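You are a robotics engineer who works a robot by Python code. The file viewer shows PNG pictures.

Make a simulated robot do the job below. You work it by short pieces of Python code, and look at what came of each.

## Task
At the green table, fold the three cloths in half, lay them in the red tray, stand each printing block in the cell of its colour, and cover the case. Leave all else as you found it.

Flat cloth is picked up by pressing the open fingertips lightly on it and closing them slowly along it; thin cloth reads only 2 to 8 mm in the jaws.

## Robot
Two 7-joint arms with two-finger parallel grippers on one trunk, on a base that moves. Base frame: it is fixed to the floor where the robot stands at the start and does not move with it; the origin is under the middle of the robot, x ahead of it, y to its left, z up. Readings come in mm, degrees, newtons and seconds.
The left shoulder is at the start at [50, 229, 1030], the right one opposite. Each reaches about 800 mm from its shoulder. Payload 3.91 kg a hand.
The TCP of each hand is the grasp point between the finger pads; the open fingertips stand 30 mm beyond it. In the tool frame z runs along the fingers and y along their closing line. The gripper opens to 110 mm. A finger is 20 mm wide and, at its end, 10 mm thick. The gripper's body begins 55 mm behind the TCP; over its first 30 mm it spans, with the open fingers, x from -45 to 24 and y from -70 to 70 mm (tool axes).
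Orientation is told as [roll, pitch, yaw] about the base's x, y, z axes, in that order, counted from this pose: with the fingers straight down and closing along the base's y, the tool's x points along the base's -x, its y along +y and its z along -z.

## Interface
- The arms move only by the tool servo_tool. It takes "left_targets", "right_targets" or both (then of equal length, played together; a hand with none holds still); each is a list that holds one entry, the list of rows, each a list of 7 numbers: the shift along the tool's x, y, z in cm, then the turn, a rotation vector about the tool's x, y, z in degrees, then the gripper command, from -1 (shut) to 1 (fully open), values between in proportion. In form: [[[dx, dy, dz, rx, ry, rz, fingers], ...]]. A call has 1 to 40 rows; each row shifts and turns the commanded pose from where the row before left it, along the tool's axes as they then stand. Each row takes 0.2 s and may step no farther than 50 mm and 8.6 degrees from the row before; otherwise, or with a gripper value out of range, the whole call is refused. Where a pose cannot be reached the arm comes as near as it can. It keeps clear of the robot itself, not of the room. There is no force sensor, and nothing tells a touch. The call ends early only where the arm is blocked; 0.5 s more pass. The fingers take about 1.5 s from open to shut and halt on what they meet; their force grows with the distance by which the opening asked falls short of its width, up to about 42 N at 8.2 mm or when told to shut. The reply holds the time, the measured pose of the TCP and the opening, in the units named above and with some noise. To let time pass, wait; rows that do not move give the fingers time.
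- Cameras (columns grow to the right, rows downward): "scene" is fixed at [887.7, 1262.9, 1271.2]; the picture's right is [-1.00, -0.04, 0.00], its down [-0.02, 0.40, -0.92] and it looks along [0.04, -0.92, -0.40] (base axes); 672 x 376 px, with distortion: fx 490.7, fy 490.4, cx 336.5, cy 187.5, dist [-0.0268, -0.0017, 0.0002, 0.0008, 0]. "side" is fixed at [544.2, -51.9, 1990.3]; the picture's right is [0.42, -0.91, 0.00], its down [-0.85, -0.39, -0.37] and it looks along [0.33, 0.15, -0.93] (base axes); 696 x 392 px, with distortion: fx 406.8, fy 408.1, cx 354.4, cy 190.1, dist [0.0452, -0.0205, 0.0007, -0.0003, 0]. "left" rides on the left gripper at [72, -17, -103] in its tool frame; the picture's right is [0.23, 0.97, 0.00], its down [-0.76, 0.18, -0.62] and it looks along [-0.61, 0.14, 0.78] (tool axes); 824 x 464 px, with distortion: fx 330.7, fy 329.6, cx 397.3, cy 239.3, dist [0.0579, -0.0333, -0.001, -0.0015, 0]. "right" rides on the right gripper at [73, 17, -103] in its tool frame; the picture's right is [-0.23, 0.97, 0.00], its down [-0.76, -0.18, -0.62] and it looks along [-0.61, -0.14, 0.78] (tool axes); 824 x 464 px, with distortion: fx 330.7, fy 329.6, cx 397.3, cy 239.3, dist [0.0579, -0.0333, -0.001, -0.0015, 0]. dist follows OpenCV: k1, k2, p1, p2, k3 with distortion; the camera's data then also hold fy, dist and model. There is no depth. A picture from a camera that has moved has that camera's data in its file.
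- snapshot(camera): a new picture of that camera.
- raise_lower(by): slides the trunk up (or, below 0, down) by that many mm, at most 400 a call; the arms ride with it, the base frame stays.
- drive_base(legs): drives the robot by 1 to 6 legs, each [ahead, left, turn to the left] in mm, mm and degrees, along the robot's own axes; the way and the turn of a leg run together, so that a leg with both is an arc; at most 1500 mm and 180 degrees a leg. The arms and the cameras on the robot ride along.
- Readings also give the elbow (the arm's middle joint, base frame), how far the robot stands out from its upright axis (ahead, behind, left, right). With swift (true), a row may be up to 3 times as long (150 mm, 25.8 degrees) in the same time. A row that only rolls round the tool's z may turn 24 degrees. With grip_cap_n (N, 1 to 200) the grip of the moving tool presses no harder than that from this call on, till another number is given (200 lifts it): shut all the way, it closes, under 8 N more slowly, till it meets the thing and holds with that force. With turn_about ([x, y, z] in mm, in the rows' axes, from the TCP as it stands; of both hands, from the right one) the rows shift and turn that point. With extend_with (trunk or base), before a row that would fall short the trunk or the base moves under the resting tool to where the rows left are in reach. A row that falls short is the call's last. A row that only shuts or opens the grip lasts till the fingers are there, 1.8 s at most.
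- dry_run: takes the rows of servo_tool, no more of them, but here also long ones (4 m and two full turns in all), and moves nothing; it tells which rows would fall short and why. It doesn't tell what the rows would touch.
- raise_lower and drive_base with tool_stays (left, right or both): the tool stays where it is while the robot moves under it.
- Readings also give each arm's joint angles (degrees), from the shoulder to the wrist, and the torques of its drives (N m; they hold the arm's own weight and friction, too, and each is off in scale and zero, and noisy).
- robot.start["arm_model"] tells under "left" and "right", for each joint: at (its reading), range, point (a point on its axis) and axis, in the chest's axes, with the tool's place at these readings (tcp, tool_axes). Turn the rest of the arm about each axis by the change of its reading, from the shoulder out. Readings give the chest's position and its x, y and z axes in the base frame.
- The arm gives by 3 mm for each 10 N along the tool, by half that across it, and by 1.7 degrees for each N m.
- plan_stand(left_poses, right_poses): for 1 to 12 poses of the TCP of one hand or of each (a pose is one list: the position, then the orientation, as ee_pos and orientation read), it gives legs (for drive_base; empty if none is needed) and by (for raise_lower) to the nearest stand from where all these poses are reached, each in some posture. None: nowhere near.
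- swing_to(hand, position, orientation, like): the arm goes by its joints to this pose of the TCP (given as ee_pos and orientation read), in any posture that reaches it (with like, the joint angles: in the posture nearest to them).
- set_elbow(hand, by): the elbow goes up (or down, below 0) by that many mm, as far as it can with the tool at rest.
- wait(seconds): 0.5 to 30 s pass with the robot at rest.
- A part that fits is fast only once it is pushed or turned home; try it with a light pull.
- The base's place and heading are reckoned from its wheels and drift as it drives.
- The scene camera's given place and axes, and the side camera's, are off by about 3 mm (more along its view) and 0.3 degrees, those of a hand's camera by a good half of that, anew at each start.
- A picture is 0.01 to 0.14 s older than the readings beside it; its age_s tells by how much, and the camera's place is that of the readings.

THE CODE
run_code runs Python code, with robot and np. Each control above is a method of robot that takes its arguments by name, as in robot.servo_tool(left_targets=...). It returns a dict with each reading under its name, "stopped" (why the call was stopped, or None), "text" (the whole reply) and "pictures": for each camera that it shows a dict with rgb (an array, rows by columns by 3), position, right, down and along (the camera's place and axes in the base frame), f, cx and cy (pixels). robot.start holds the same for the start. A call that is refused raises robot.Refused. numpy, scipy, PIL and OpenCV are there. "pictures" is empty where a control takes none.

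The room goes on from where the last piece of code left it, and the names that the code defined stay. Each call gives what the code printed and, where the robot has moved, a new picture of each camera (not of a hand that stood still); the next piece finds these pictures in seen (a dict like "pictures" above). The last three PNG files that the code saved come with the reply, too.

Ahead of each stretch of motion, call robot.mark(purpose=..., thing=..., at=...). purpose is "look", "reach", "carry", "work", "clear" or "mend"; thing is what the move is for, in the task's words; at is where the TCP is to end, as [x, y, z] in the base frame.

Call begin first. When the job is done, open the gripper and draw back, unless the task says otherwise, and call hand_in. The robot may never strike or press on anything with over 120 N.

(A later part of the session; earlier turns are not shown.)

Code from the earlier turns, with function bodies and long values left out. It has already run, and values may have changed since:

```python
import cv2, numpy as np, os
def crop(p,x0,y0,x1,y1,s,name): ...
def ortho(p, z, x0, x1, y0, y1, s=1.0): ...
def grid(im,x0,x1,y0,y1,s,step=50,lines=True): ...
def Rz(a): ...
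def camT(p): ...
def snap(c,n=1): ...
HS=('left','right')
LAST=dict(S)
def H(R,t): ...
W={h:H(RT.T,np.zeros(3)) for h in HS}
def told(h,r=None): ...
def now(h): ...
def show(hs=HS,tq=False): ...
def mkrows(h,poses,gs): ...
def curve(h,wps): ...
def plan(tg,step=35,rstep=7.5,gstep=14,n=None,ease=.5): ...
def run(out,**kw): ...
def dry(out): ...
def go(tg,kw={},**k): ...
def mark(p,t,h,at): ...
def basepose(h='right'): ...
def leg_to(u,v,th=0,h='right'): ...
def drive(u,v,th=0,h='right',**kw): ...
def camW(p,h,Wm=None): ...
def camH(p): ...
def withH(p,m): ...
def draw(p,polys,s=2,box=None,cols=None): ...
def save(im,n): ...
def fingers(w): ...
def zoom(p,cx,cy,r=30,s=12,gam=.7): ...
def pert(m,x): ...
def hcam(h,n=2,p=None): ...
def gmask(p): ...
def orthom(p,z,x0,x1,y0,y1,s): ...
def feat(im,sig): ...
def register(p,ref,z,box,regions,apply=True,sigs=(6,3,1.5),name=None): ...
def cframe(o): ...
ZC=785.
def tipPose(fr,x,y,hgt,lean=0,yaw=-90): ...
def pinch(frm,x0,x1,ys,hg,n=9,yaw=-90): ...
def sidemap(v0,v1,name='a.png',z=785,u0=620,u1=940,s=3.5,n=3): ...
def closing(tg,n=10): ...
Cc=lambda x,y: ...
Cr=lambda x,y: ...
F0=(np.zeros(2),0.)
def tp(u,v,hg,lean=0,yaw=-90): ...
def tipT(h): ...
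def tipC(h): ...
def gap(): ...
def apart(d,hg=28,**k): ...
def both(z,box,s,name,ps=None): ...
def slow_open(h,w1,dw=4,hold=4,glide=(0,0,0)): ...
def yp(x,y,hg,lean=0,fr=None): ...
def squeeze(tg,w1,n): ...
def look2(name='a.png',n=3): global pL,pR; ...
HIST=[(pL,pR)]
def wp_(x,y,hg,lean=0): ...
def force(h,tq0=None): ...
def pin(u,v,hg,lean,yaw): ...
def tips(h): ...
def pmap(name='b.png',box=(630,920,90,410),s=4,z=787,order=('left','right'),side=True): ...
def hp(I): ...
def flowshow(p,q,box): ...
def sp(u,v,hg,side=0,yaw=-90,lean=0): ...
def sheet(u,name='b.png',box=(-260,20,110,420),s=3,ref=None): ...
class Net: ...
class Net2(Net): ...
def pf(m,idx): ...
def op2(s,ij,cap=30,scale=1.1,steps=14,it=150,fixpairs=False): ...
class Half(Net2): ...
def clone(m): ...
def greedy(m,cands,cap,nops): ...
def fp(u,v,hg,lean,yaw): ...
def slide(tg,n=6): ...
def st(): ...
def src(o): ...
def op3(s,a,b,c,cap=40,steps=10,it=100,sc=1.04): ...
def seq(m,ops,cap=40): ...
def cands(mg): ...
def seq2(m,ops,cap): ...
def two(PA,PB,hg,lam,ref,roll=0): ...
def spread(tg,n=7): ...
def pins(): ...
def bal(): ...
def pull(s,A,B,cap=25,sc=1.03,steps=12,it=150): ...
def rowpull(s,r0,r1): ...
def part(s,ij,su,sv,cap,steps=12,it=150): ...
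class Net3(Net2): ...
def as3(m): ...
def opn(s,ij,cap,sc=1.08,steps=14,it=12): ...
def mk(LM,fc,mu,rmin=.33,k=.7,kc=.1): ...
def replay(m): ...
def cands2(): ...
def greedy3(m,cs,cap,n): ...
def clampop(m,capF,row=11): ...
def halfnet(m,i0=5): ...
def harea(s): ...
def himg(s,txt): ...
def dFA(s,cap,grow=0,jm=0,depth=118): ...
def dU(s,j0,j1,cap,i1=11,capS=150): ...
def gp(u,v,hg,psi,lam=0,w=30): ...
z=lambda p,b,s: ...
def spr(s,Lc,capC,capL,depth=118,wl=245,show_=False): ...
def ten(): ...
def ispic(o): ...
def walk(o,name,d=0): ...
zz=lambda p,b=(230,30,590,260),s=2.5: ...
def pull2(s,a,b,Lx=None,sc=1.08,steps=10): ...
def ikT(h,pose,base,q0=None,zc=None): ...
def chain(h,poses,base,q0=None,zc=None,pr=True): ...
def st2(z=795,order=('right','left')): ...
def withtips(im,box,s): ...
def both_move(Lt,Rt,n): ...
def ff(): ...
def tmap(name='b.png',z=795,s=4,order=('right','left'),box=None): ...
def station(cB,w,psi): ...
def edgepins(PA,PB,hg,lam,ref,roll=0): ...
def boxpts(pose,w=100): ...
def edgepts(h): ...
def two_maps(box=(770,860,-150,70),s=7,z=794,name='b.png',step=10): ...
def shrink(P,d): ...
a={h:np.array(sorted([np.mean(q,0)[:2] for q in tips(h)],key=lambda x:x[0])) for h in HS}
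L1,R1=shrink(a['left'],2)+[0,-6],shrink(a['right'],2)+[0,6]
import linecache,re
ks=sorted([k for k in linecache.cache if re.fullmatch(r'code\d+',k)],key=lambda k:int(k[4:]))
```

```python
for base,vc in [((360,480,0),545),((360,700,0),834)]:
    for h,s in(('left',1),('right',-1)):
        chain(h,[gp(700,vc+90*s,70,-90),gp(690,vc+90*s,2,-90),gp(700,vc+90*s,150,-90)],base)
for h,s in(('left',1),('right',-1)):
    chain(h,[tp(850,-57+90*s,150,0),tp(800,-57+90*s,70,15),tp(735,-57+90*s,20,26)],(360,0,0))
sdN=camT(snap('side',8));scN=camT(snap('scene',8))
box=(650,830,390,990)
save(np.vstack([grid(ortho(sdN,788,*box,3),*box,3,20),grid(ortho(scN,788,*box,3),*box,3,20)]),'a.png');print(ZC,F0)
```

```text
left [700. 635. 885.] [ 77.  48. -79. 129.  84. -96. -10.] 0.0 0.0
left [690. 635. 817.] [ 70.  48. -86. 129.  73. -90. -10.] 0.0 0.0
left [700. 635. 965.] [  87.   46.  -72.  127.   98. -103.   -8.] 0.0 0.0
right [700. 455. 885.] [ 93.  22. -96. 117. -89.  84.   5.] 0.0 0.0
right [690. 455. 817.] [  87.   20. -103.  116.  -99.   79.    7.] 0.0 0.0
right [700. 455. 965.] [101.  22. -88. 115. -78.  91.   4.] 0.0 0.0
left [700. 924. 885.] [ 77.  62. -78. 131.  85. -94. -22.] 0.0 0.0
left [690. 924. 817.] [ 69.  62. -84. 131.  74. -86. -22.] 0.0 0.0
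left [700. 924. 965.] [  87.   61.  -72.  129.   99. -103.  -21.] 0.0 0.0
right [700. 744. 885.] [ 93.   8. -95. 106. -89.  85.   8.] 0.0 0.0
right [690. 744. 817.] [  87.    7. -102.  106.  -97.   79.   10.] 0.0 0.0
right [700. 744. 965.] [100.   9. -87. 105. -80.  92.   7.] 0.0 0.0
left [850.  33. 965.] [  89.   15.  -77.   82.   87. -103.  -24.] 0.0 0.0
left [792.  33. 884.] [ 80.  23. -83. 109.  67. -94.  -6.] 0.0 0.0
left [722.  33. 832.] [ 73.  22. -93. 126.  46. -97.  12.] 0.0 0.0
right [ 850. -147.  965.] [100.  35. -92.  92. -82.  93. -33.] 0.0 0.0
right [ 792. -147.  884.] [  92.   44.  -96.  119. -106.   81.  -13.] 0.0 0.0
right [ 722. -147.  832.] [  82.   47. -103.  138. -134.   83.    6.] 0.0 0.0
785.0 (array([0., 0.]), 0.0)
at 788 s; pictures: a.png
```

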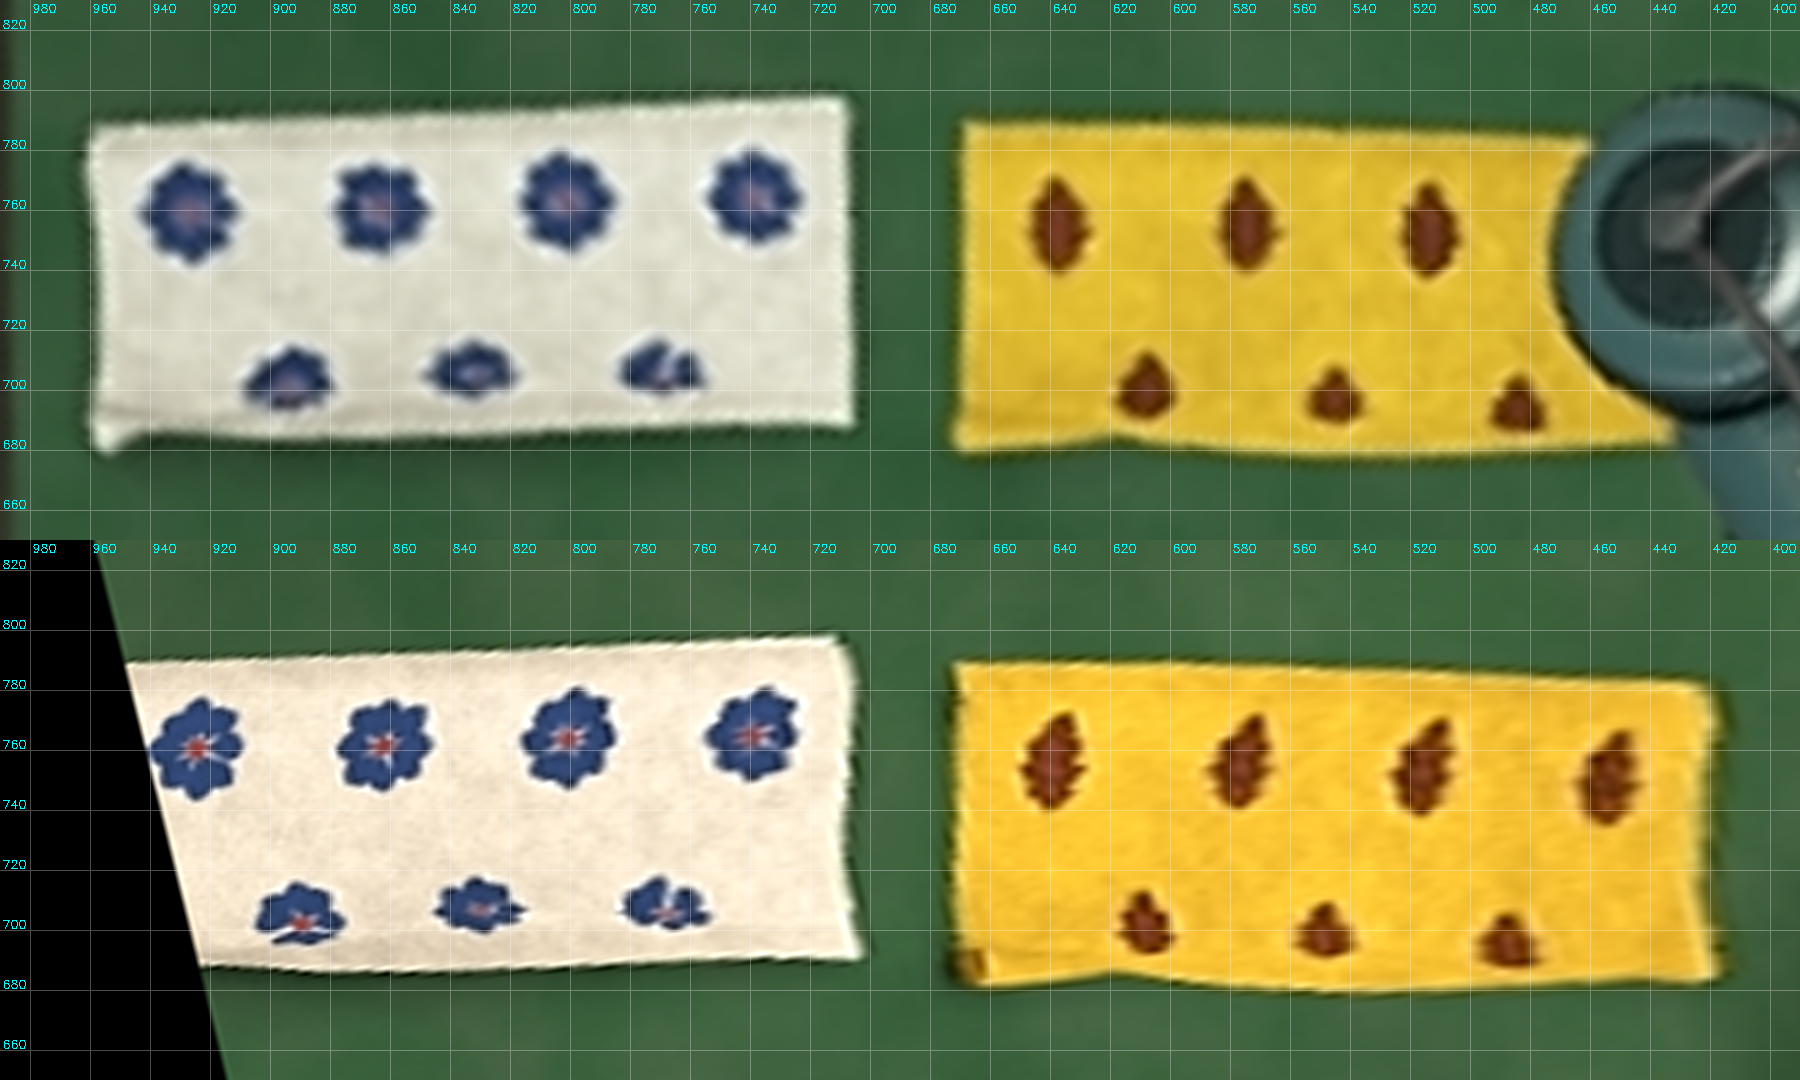

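```python
s=snap('scene',16)
crop(s,335,200,425,290,14,'a.png');crop(s,330,270,410,376,12,'b.png')
for nm,ps in [('yellow',HIST[-3]),('white',HIST[-1])]: print(nm,len(HIST))
save(np.vstack([cv2.resize(p['rgb'][:330,20:780],None,fx=2,fy=2,interpolation=cv2.INTER_CUBIC) for p in HIST[4]]),'c.png')
```

```text
yellow 9
white 9
at 788 s; pictures: a.png, b.png, c.png
```

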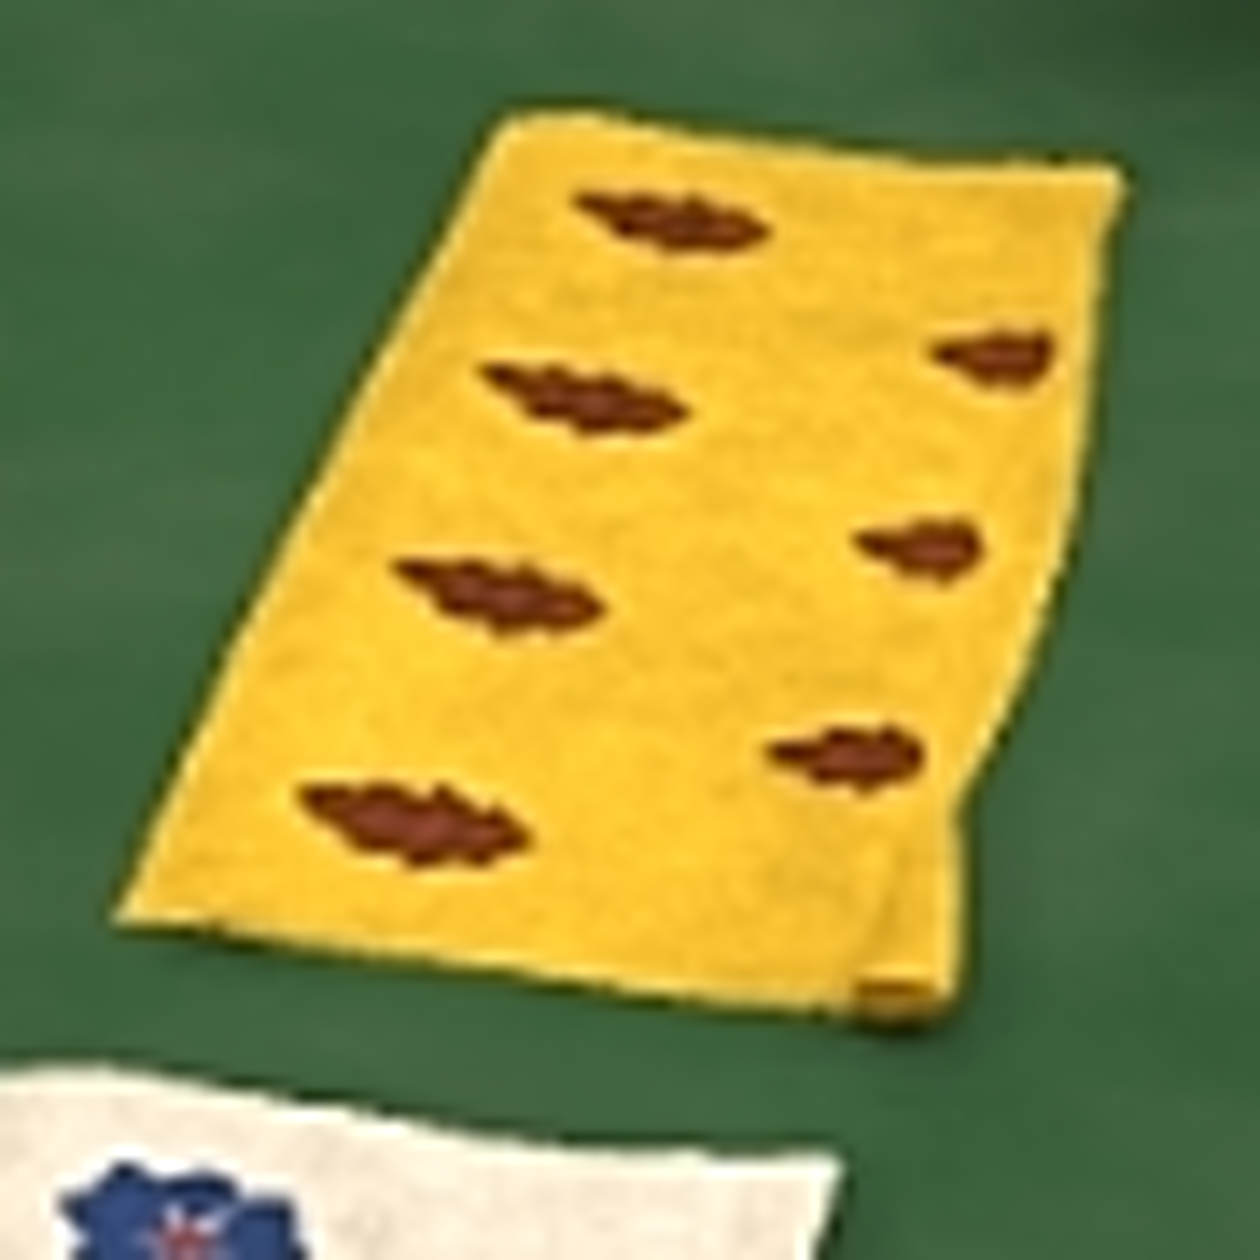

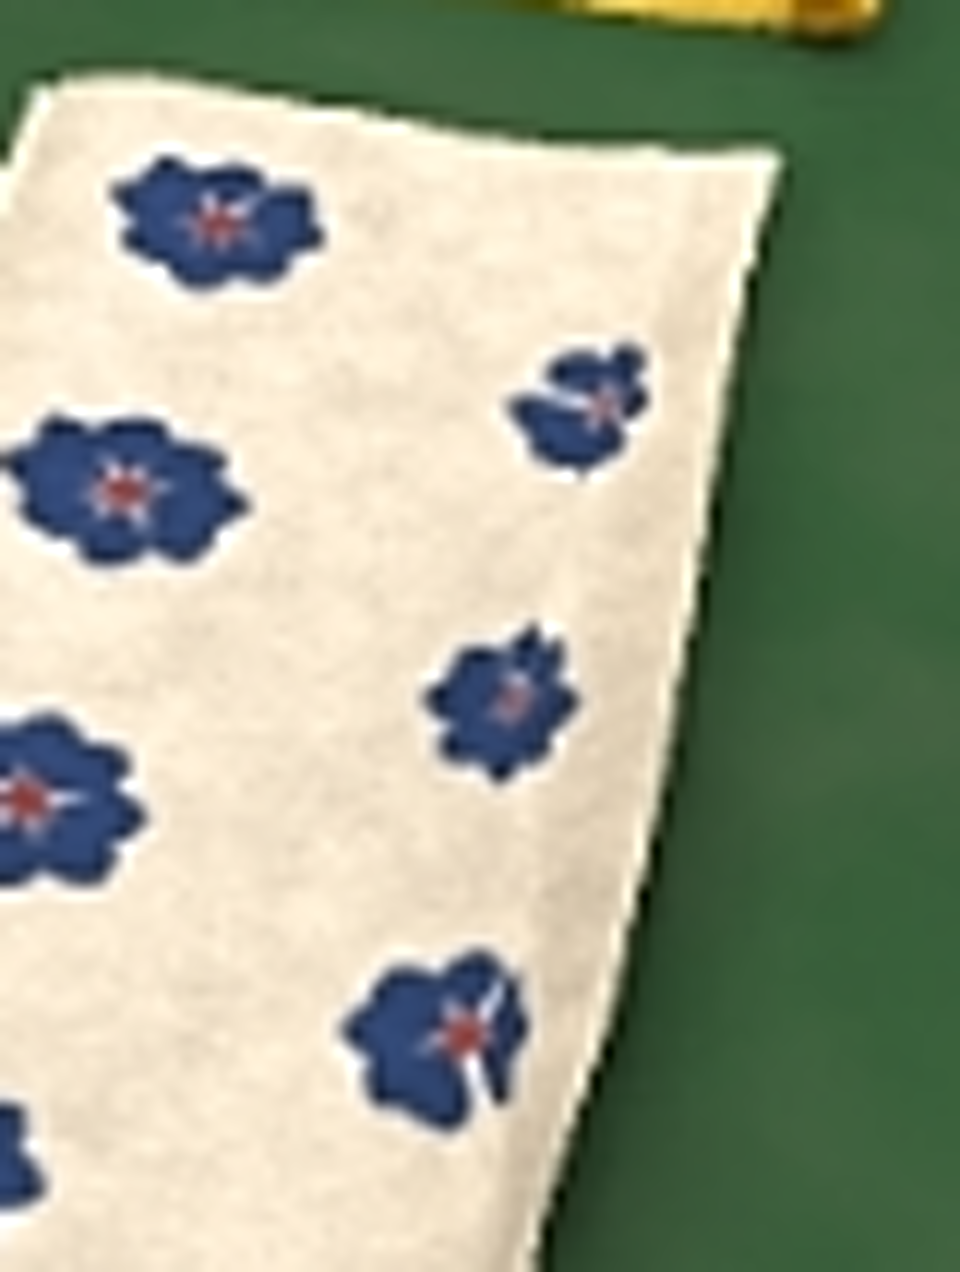

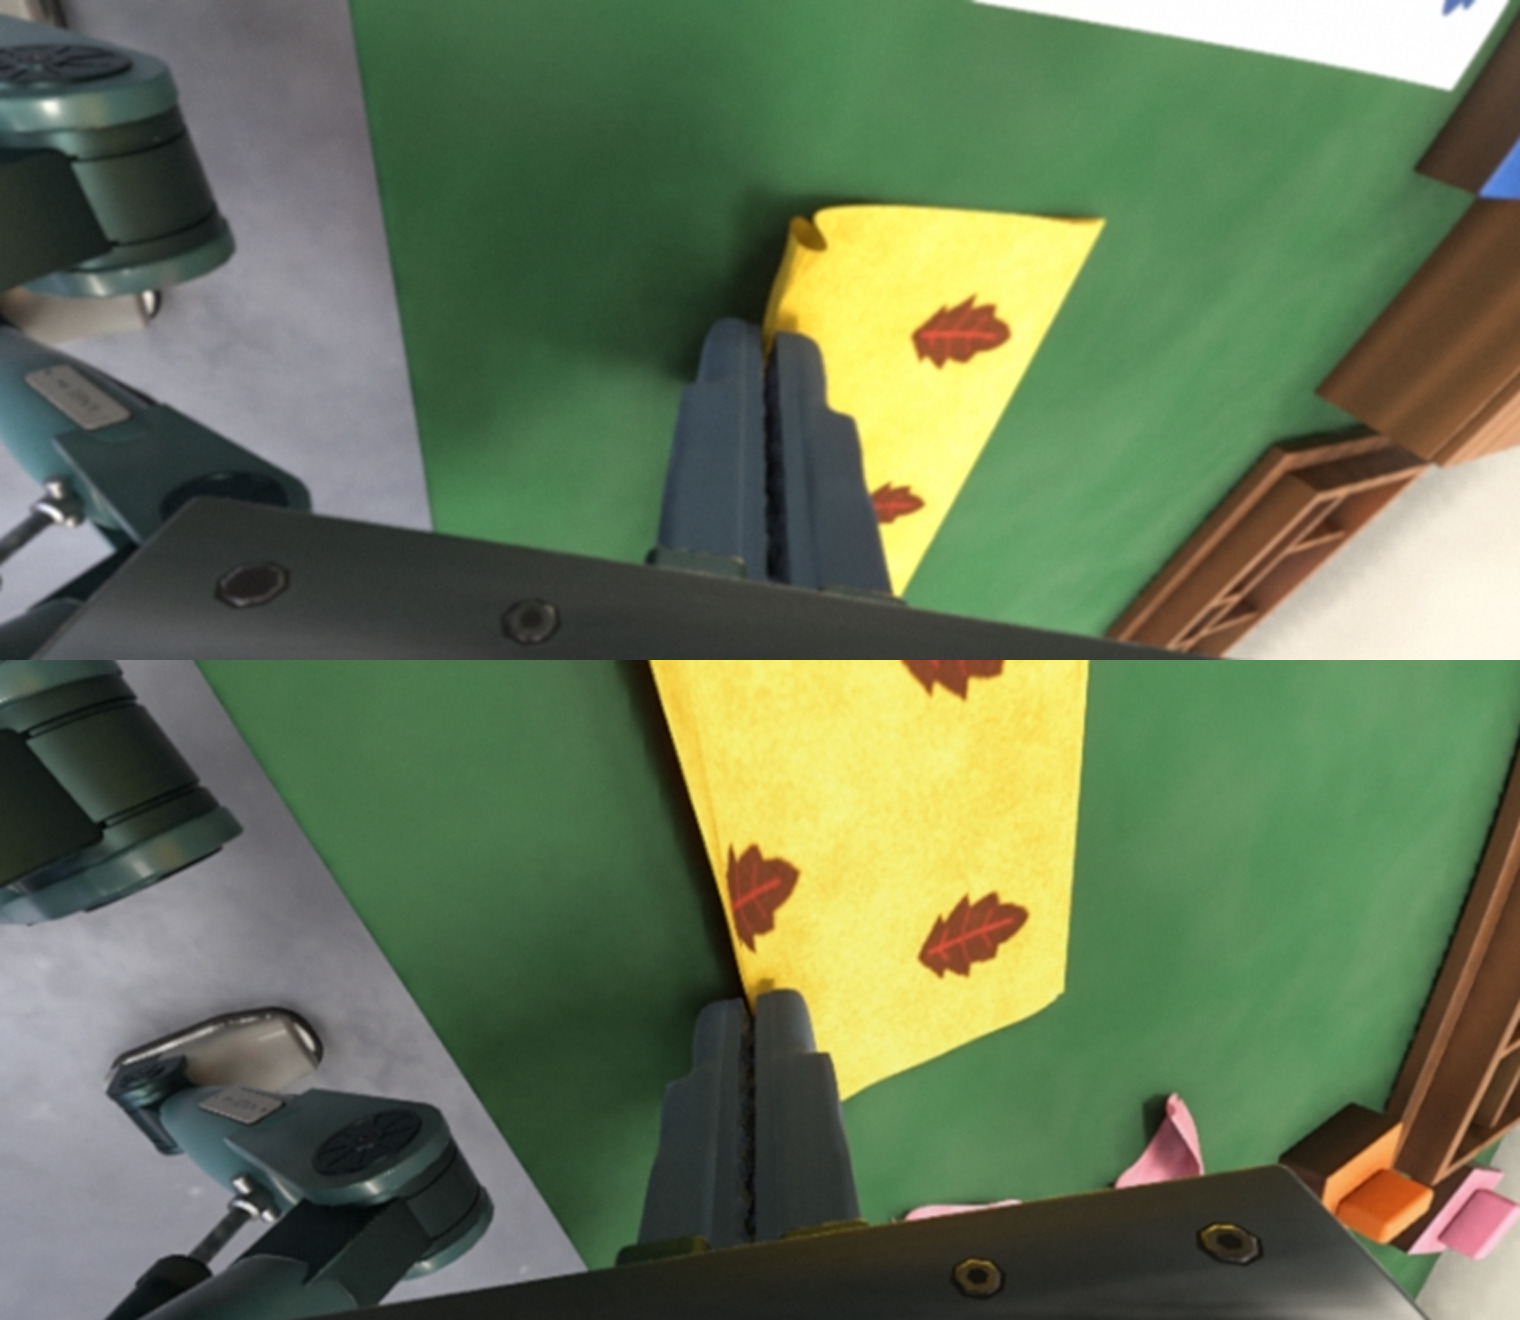

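```python
mark('reach','yellow cloth','left',[690,635,820])
b=basepose();du,dv=b[0]-360,b[1]-480
pl=plan({h:[(*tp(698+du,545+90*s+dv,60,14),34)] for h,s in(('left',1),('right',-1))},step=25);r=dry(pl)
if 'every row' in r['text']:
    run(pl);drive(360,480);show()
    pL,pR=hcam('left',4),hcam('right',4)
    for p,nm in ((pL,'b.png'),(pR,'c.png')): register(p,sdN,787,(600,900,380,1000),[(615,830,470,985)],apply=False,name=nm)
    look2('a.png',3)
```

```text
6 rows: every row is in reach
leg [-21.1 531.2   0.1] -> [358.3 473.2  -0.1]
left T [696.1 628.7 872.2] rpy [ 13.5   0.  -89.9] lag [0. 0. 0.] w 34.5 q [ 74.1  51.2 -83.2 139.3  65.8 -93.3  -2.8] elb [ 621.  927. 1040.] 
right T [689.7 448.8 871.9] rpy [ 13.5   0.1 -90.1] lag [0. 0. 0.] w 33.8 q [  92.9   19.5 -100.6  125.4 -106.4   84.4   17.6] elb [ 707.  159. 1107.] 
t 795.2 chest [ 358.3  473.2 1095.6]
left shift [1.2 4.  1.7] turn -0.04 rms 15.5 n 7829
right shift [ 9.   3.4 -4. ] turn 6.88 rms 26.5 n 3236
at 795 s; pictures: scene, right, left, side, b.png, c.png, a.png
```

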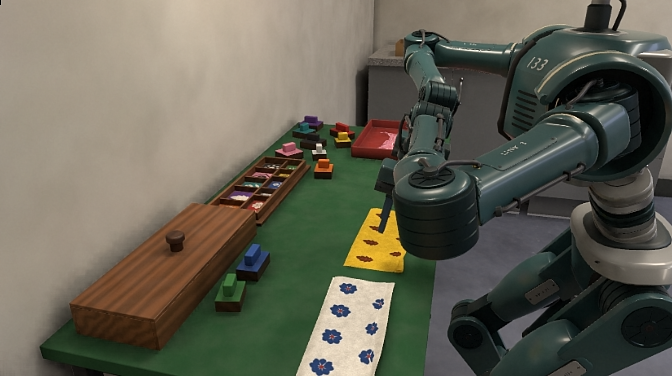

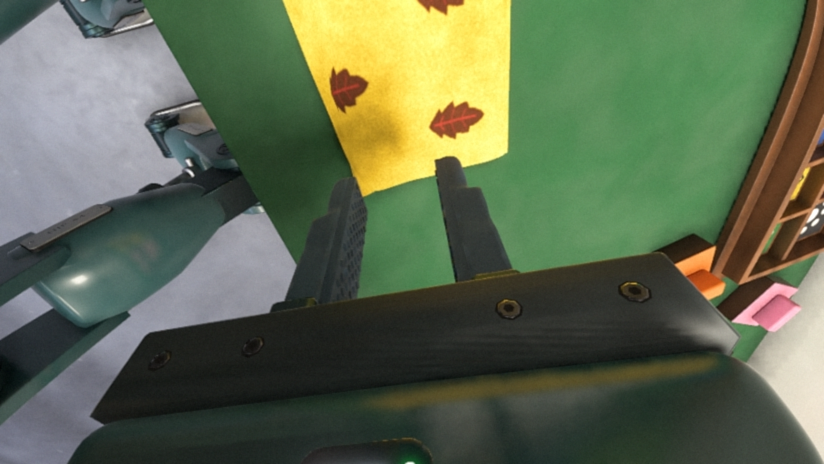

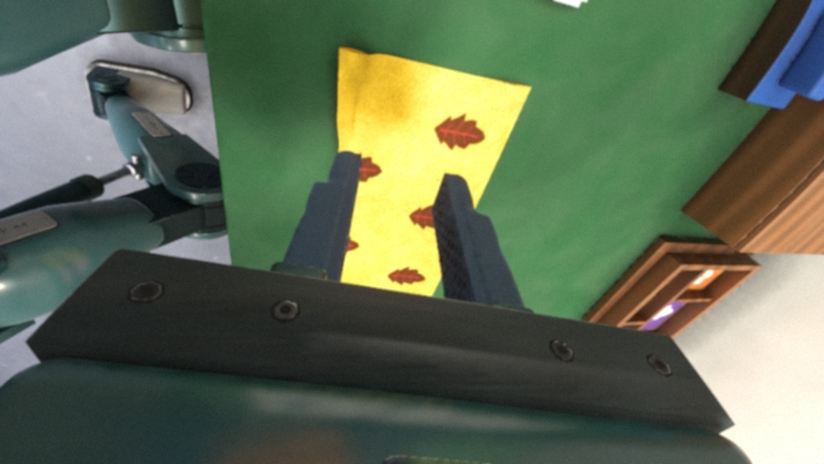

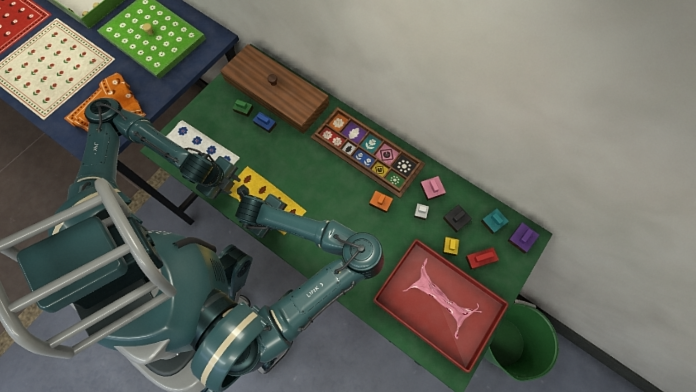

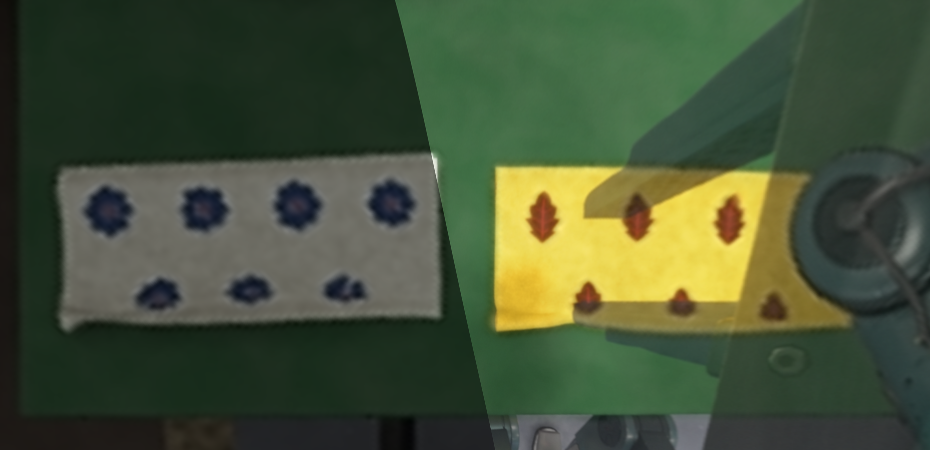

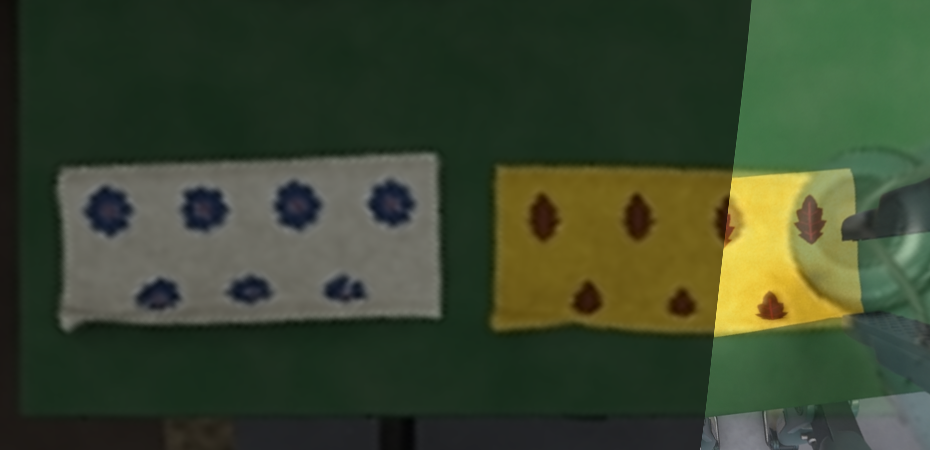

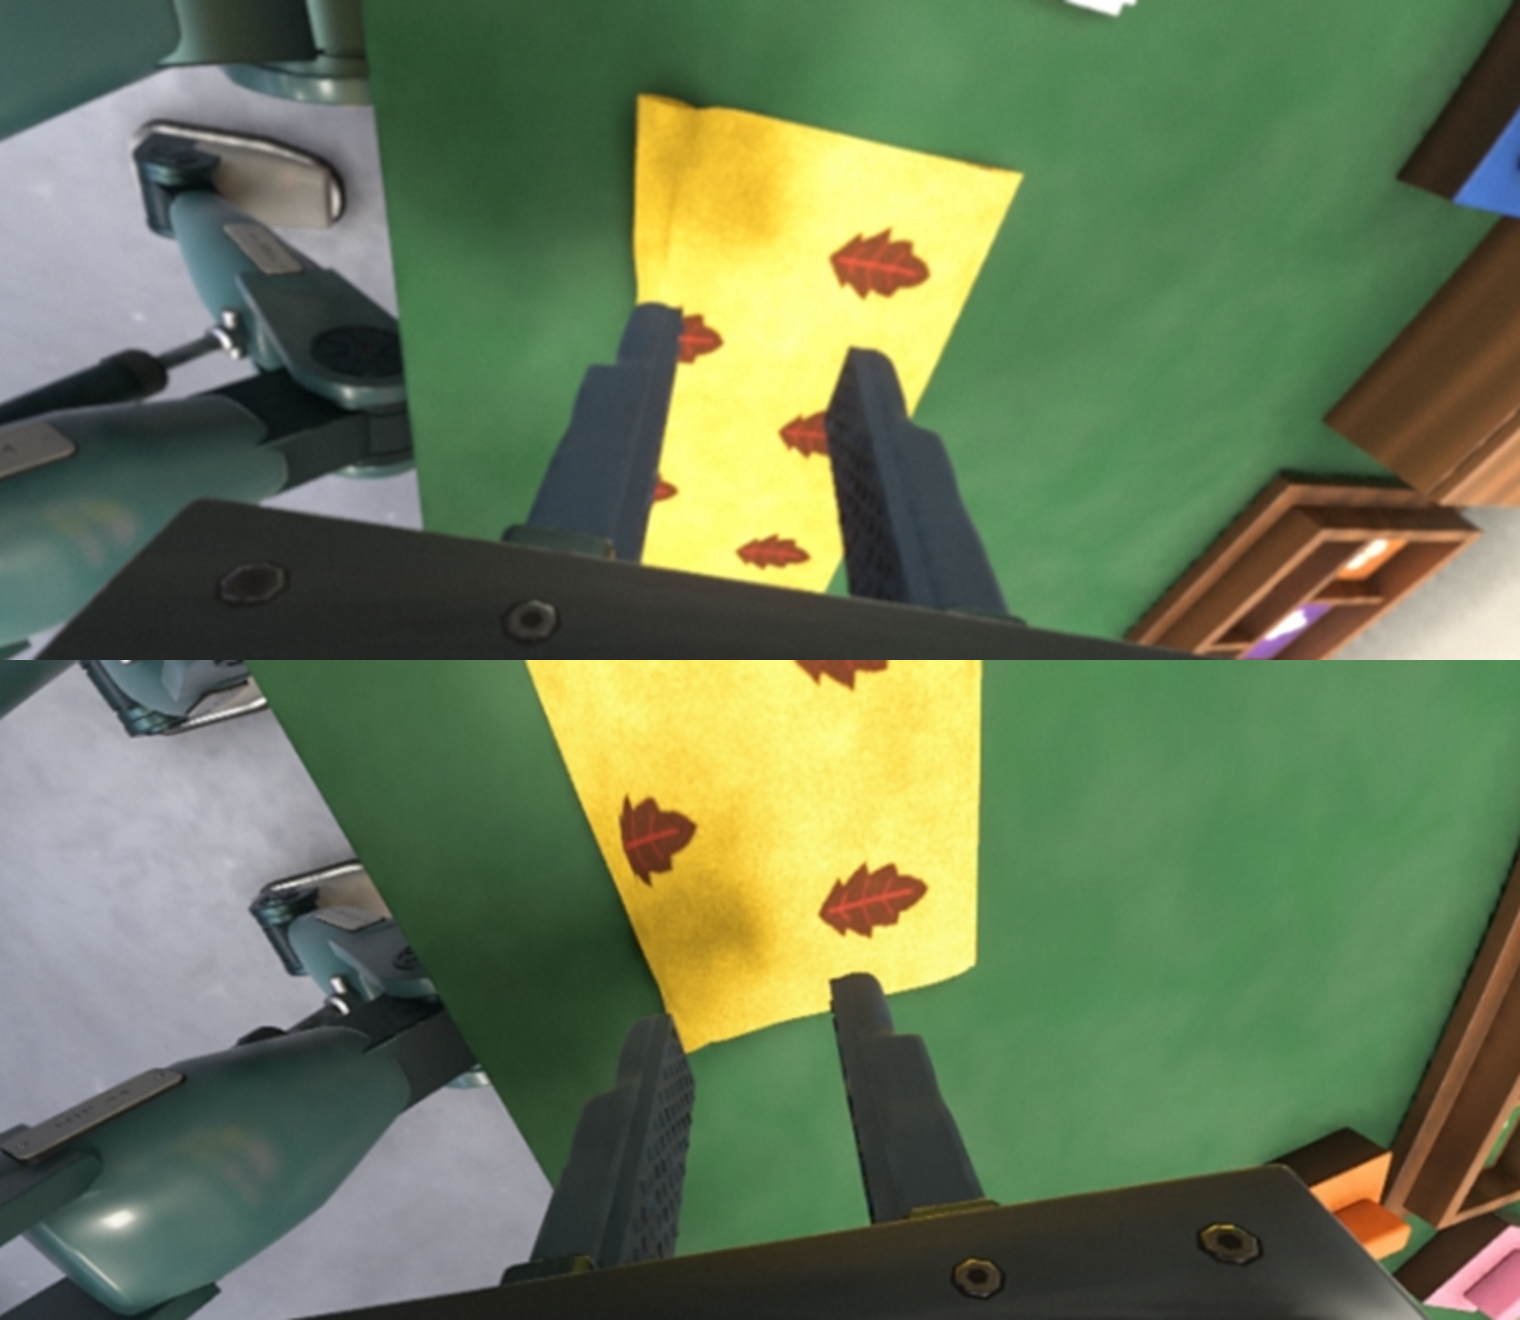

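```python
def Bof(x,y,th): return H(Rz(th),np.array([x,y,0.]))
Bo=Bof(357.7,-127.9,-12.1);KLR=np.linalg.inv(Bo)@np.linalg.inv(W['left'])@W['right']@Bo
def relink(src='left'):
    B=Bof(*LAST['robot x, y, heading']);M=B@KLR@np.linalg.inv(B)
    if src=='left': W['right']=W['left']@M
    else: W['left']=W['right']@np.linalg.inv(M)
def setlink():
    global KLR
    B=Bof(*LAST['robot x, y, heading']);KLR=np.linalg.inv(B)@np.linalg.inv(W['left'])@W['right']@B
Wl=register(pL,sdN,787,(600,900,380,1000),[(615,830,470,985)],apply=False)
d=(Wl@told('left'))[:3,3]-now('left')[:3,3];W['left']=H(np.eye(3),np.r_[d[:2],0])@W['left'];relink();show()
box=(650,810,400,690)
save(np.vstack([grid(ortho(p,788,*box,4),*box,4,20) for p in (camW(pL,'left'),camW(pR,'right'),sdN)]),'a.png')
```

```text
left shift [1.3 4.  1.6] turn -0.07 rms 15.8 n 7826
left T [697.3 632.7 872.2] rpy [ 13.5   0.  -89.9] lag [0. 0. 0.] w 34.5 q [ 74.1  51.2 -83.2 139.3  65.8 -93.3  -2.8] elb [ 623.  931. 1040.] 
right T [697.8 453.1 871.9] rpy [ 13.5   0.1 -90.1] lag [0. 0. 0.] w 33.8 q [  92.9   19.5 -100.6  125.4 -106.4   84.4   17.6] elb [ 715.  163. 1107.] 
t 795.2 chest [ 366.5  477.4 1095.6]
at 795 s; pictures: a.png
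```

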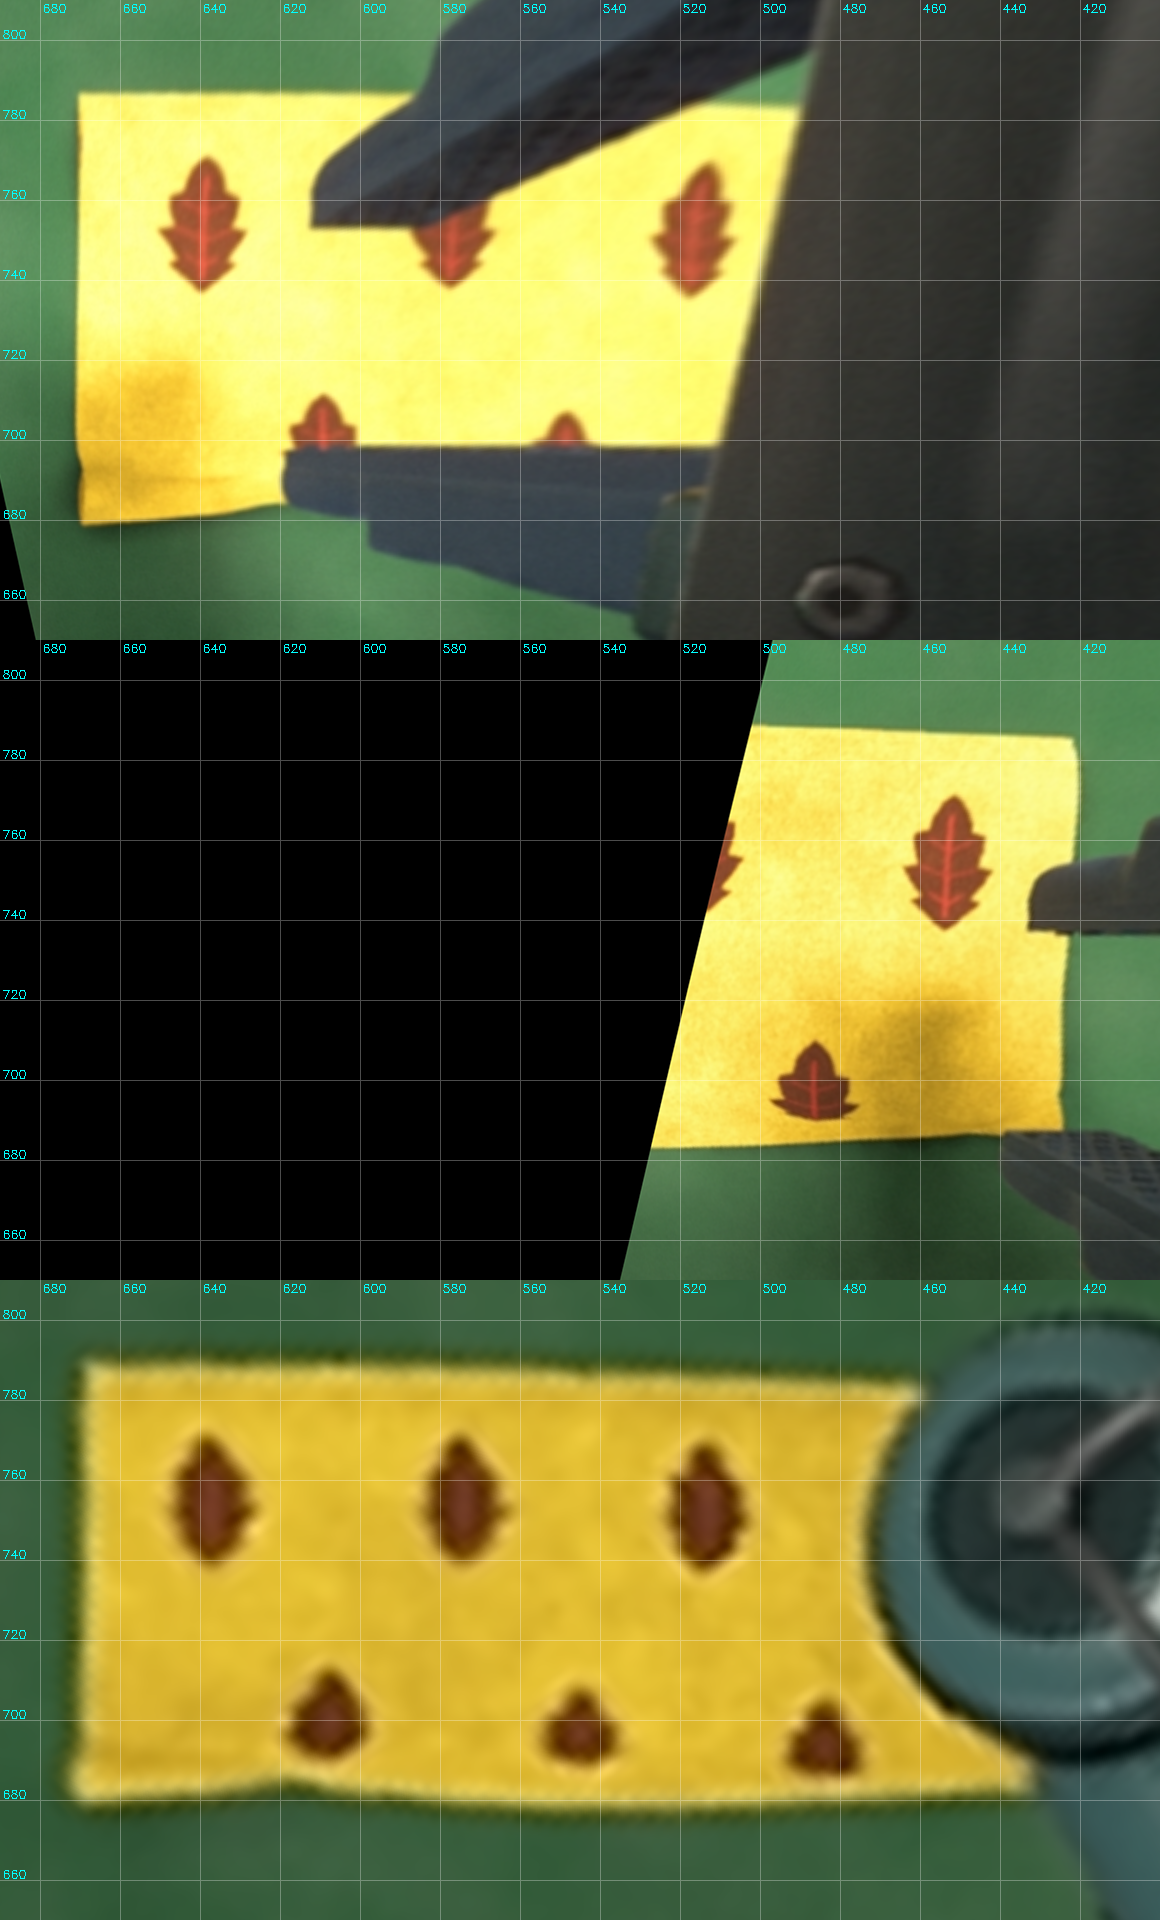

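```python
W['right']=H(np.eye(3),np.array([-4.,0,0]))@W['right'];setlink()
YL,YR=np.array([687.5,637]),np.array([688.5,457])
pl=plan({'left':[gp(*(YL+[2,0]),30,-90,0,24),gp(*YL,12,-90,0,20)],'right':[gp(*(YR+[2,0]),30,-90,0,24),gp(*YR,12,-90,0,20)]},step=16,ease=.4);r=dry(pl)
if 'every row' in r['text']:
    run(pl);show();look2('a.png',3)
    def own(box,z=789,s=8,name='b.png'):
        ims=[]
        for h,p in(('left',pL),('right',pR)):
            c=now(h)[:3,3];bx=(c[0]+box[0],c[0]+box[1],c[1]+box[2],c[1]+box[3]);bx=tuple(int(round(x)) for x in bx);bx=(bx[0],bx[0]+box[1]-box[0],bx[2],bx[2]+box[3]-box[2])
            ims.append(withtips(grid(ortho(camW(p,h),z,*bx,s),*bx,s,10),bx,s))
        save(np.hstack(ims),name)
    own((-35,45,-45,55))
```

```text
4 rows: every row is in reach
left T [687.2 637.7 826.8] rpy [  0.   0. -90.] lag [-0.3  0.7 -0.2] w 20.5 q [ 69.2  50.8 -85.  131.   72.8 -90.1  -9.5] elb [ 619.  930. 1022.] 
right T [688.6 457.6 826.9] rpy [ -0.3  -0.1 -90.1] lag [ 0.1  0.6 -0.1] w 20.0 q [  86.    19.6 -101.4  116.3  -98.9   80.3    7.9] elb [ 710.  163. 1071.] 
t 796.7 chest [ 362.5  477.7 1095.6]
at 797 s; pictures: scene, right, left, side, a.png, b.png
```

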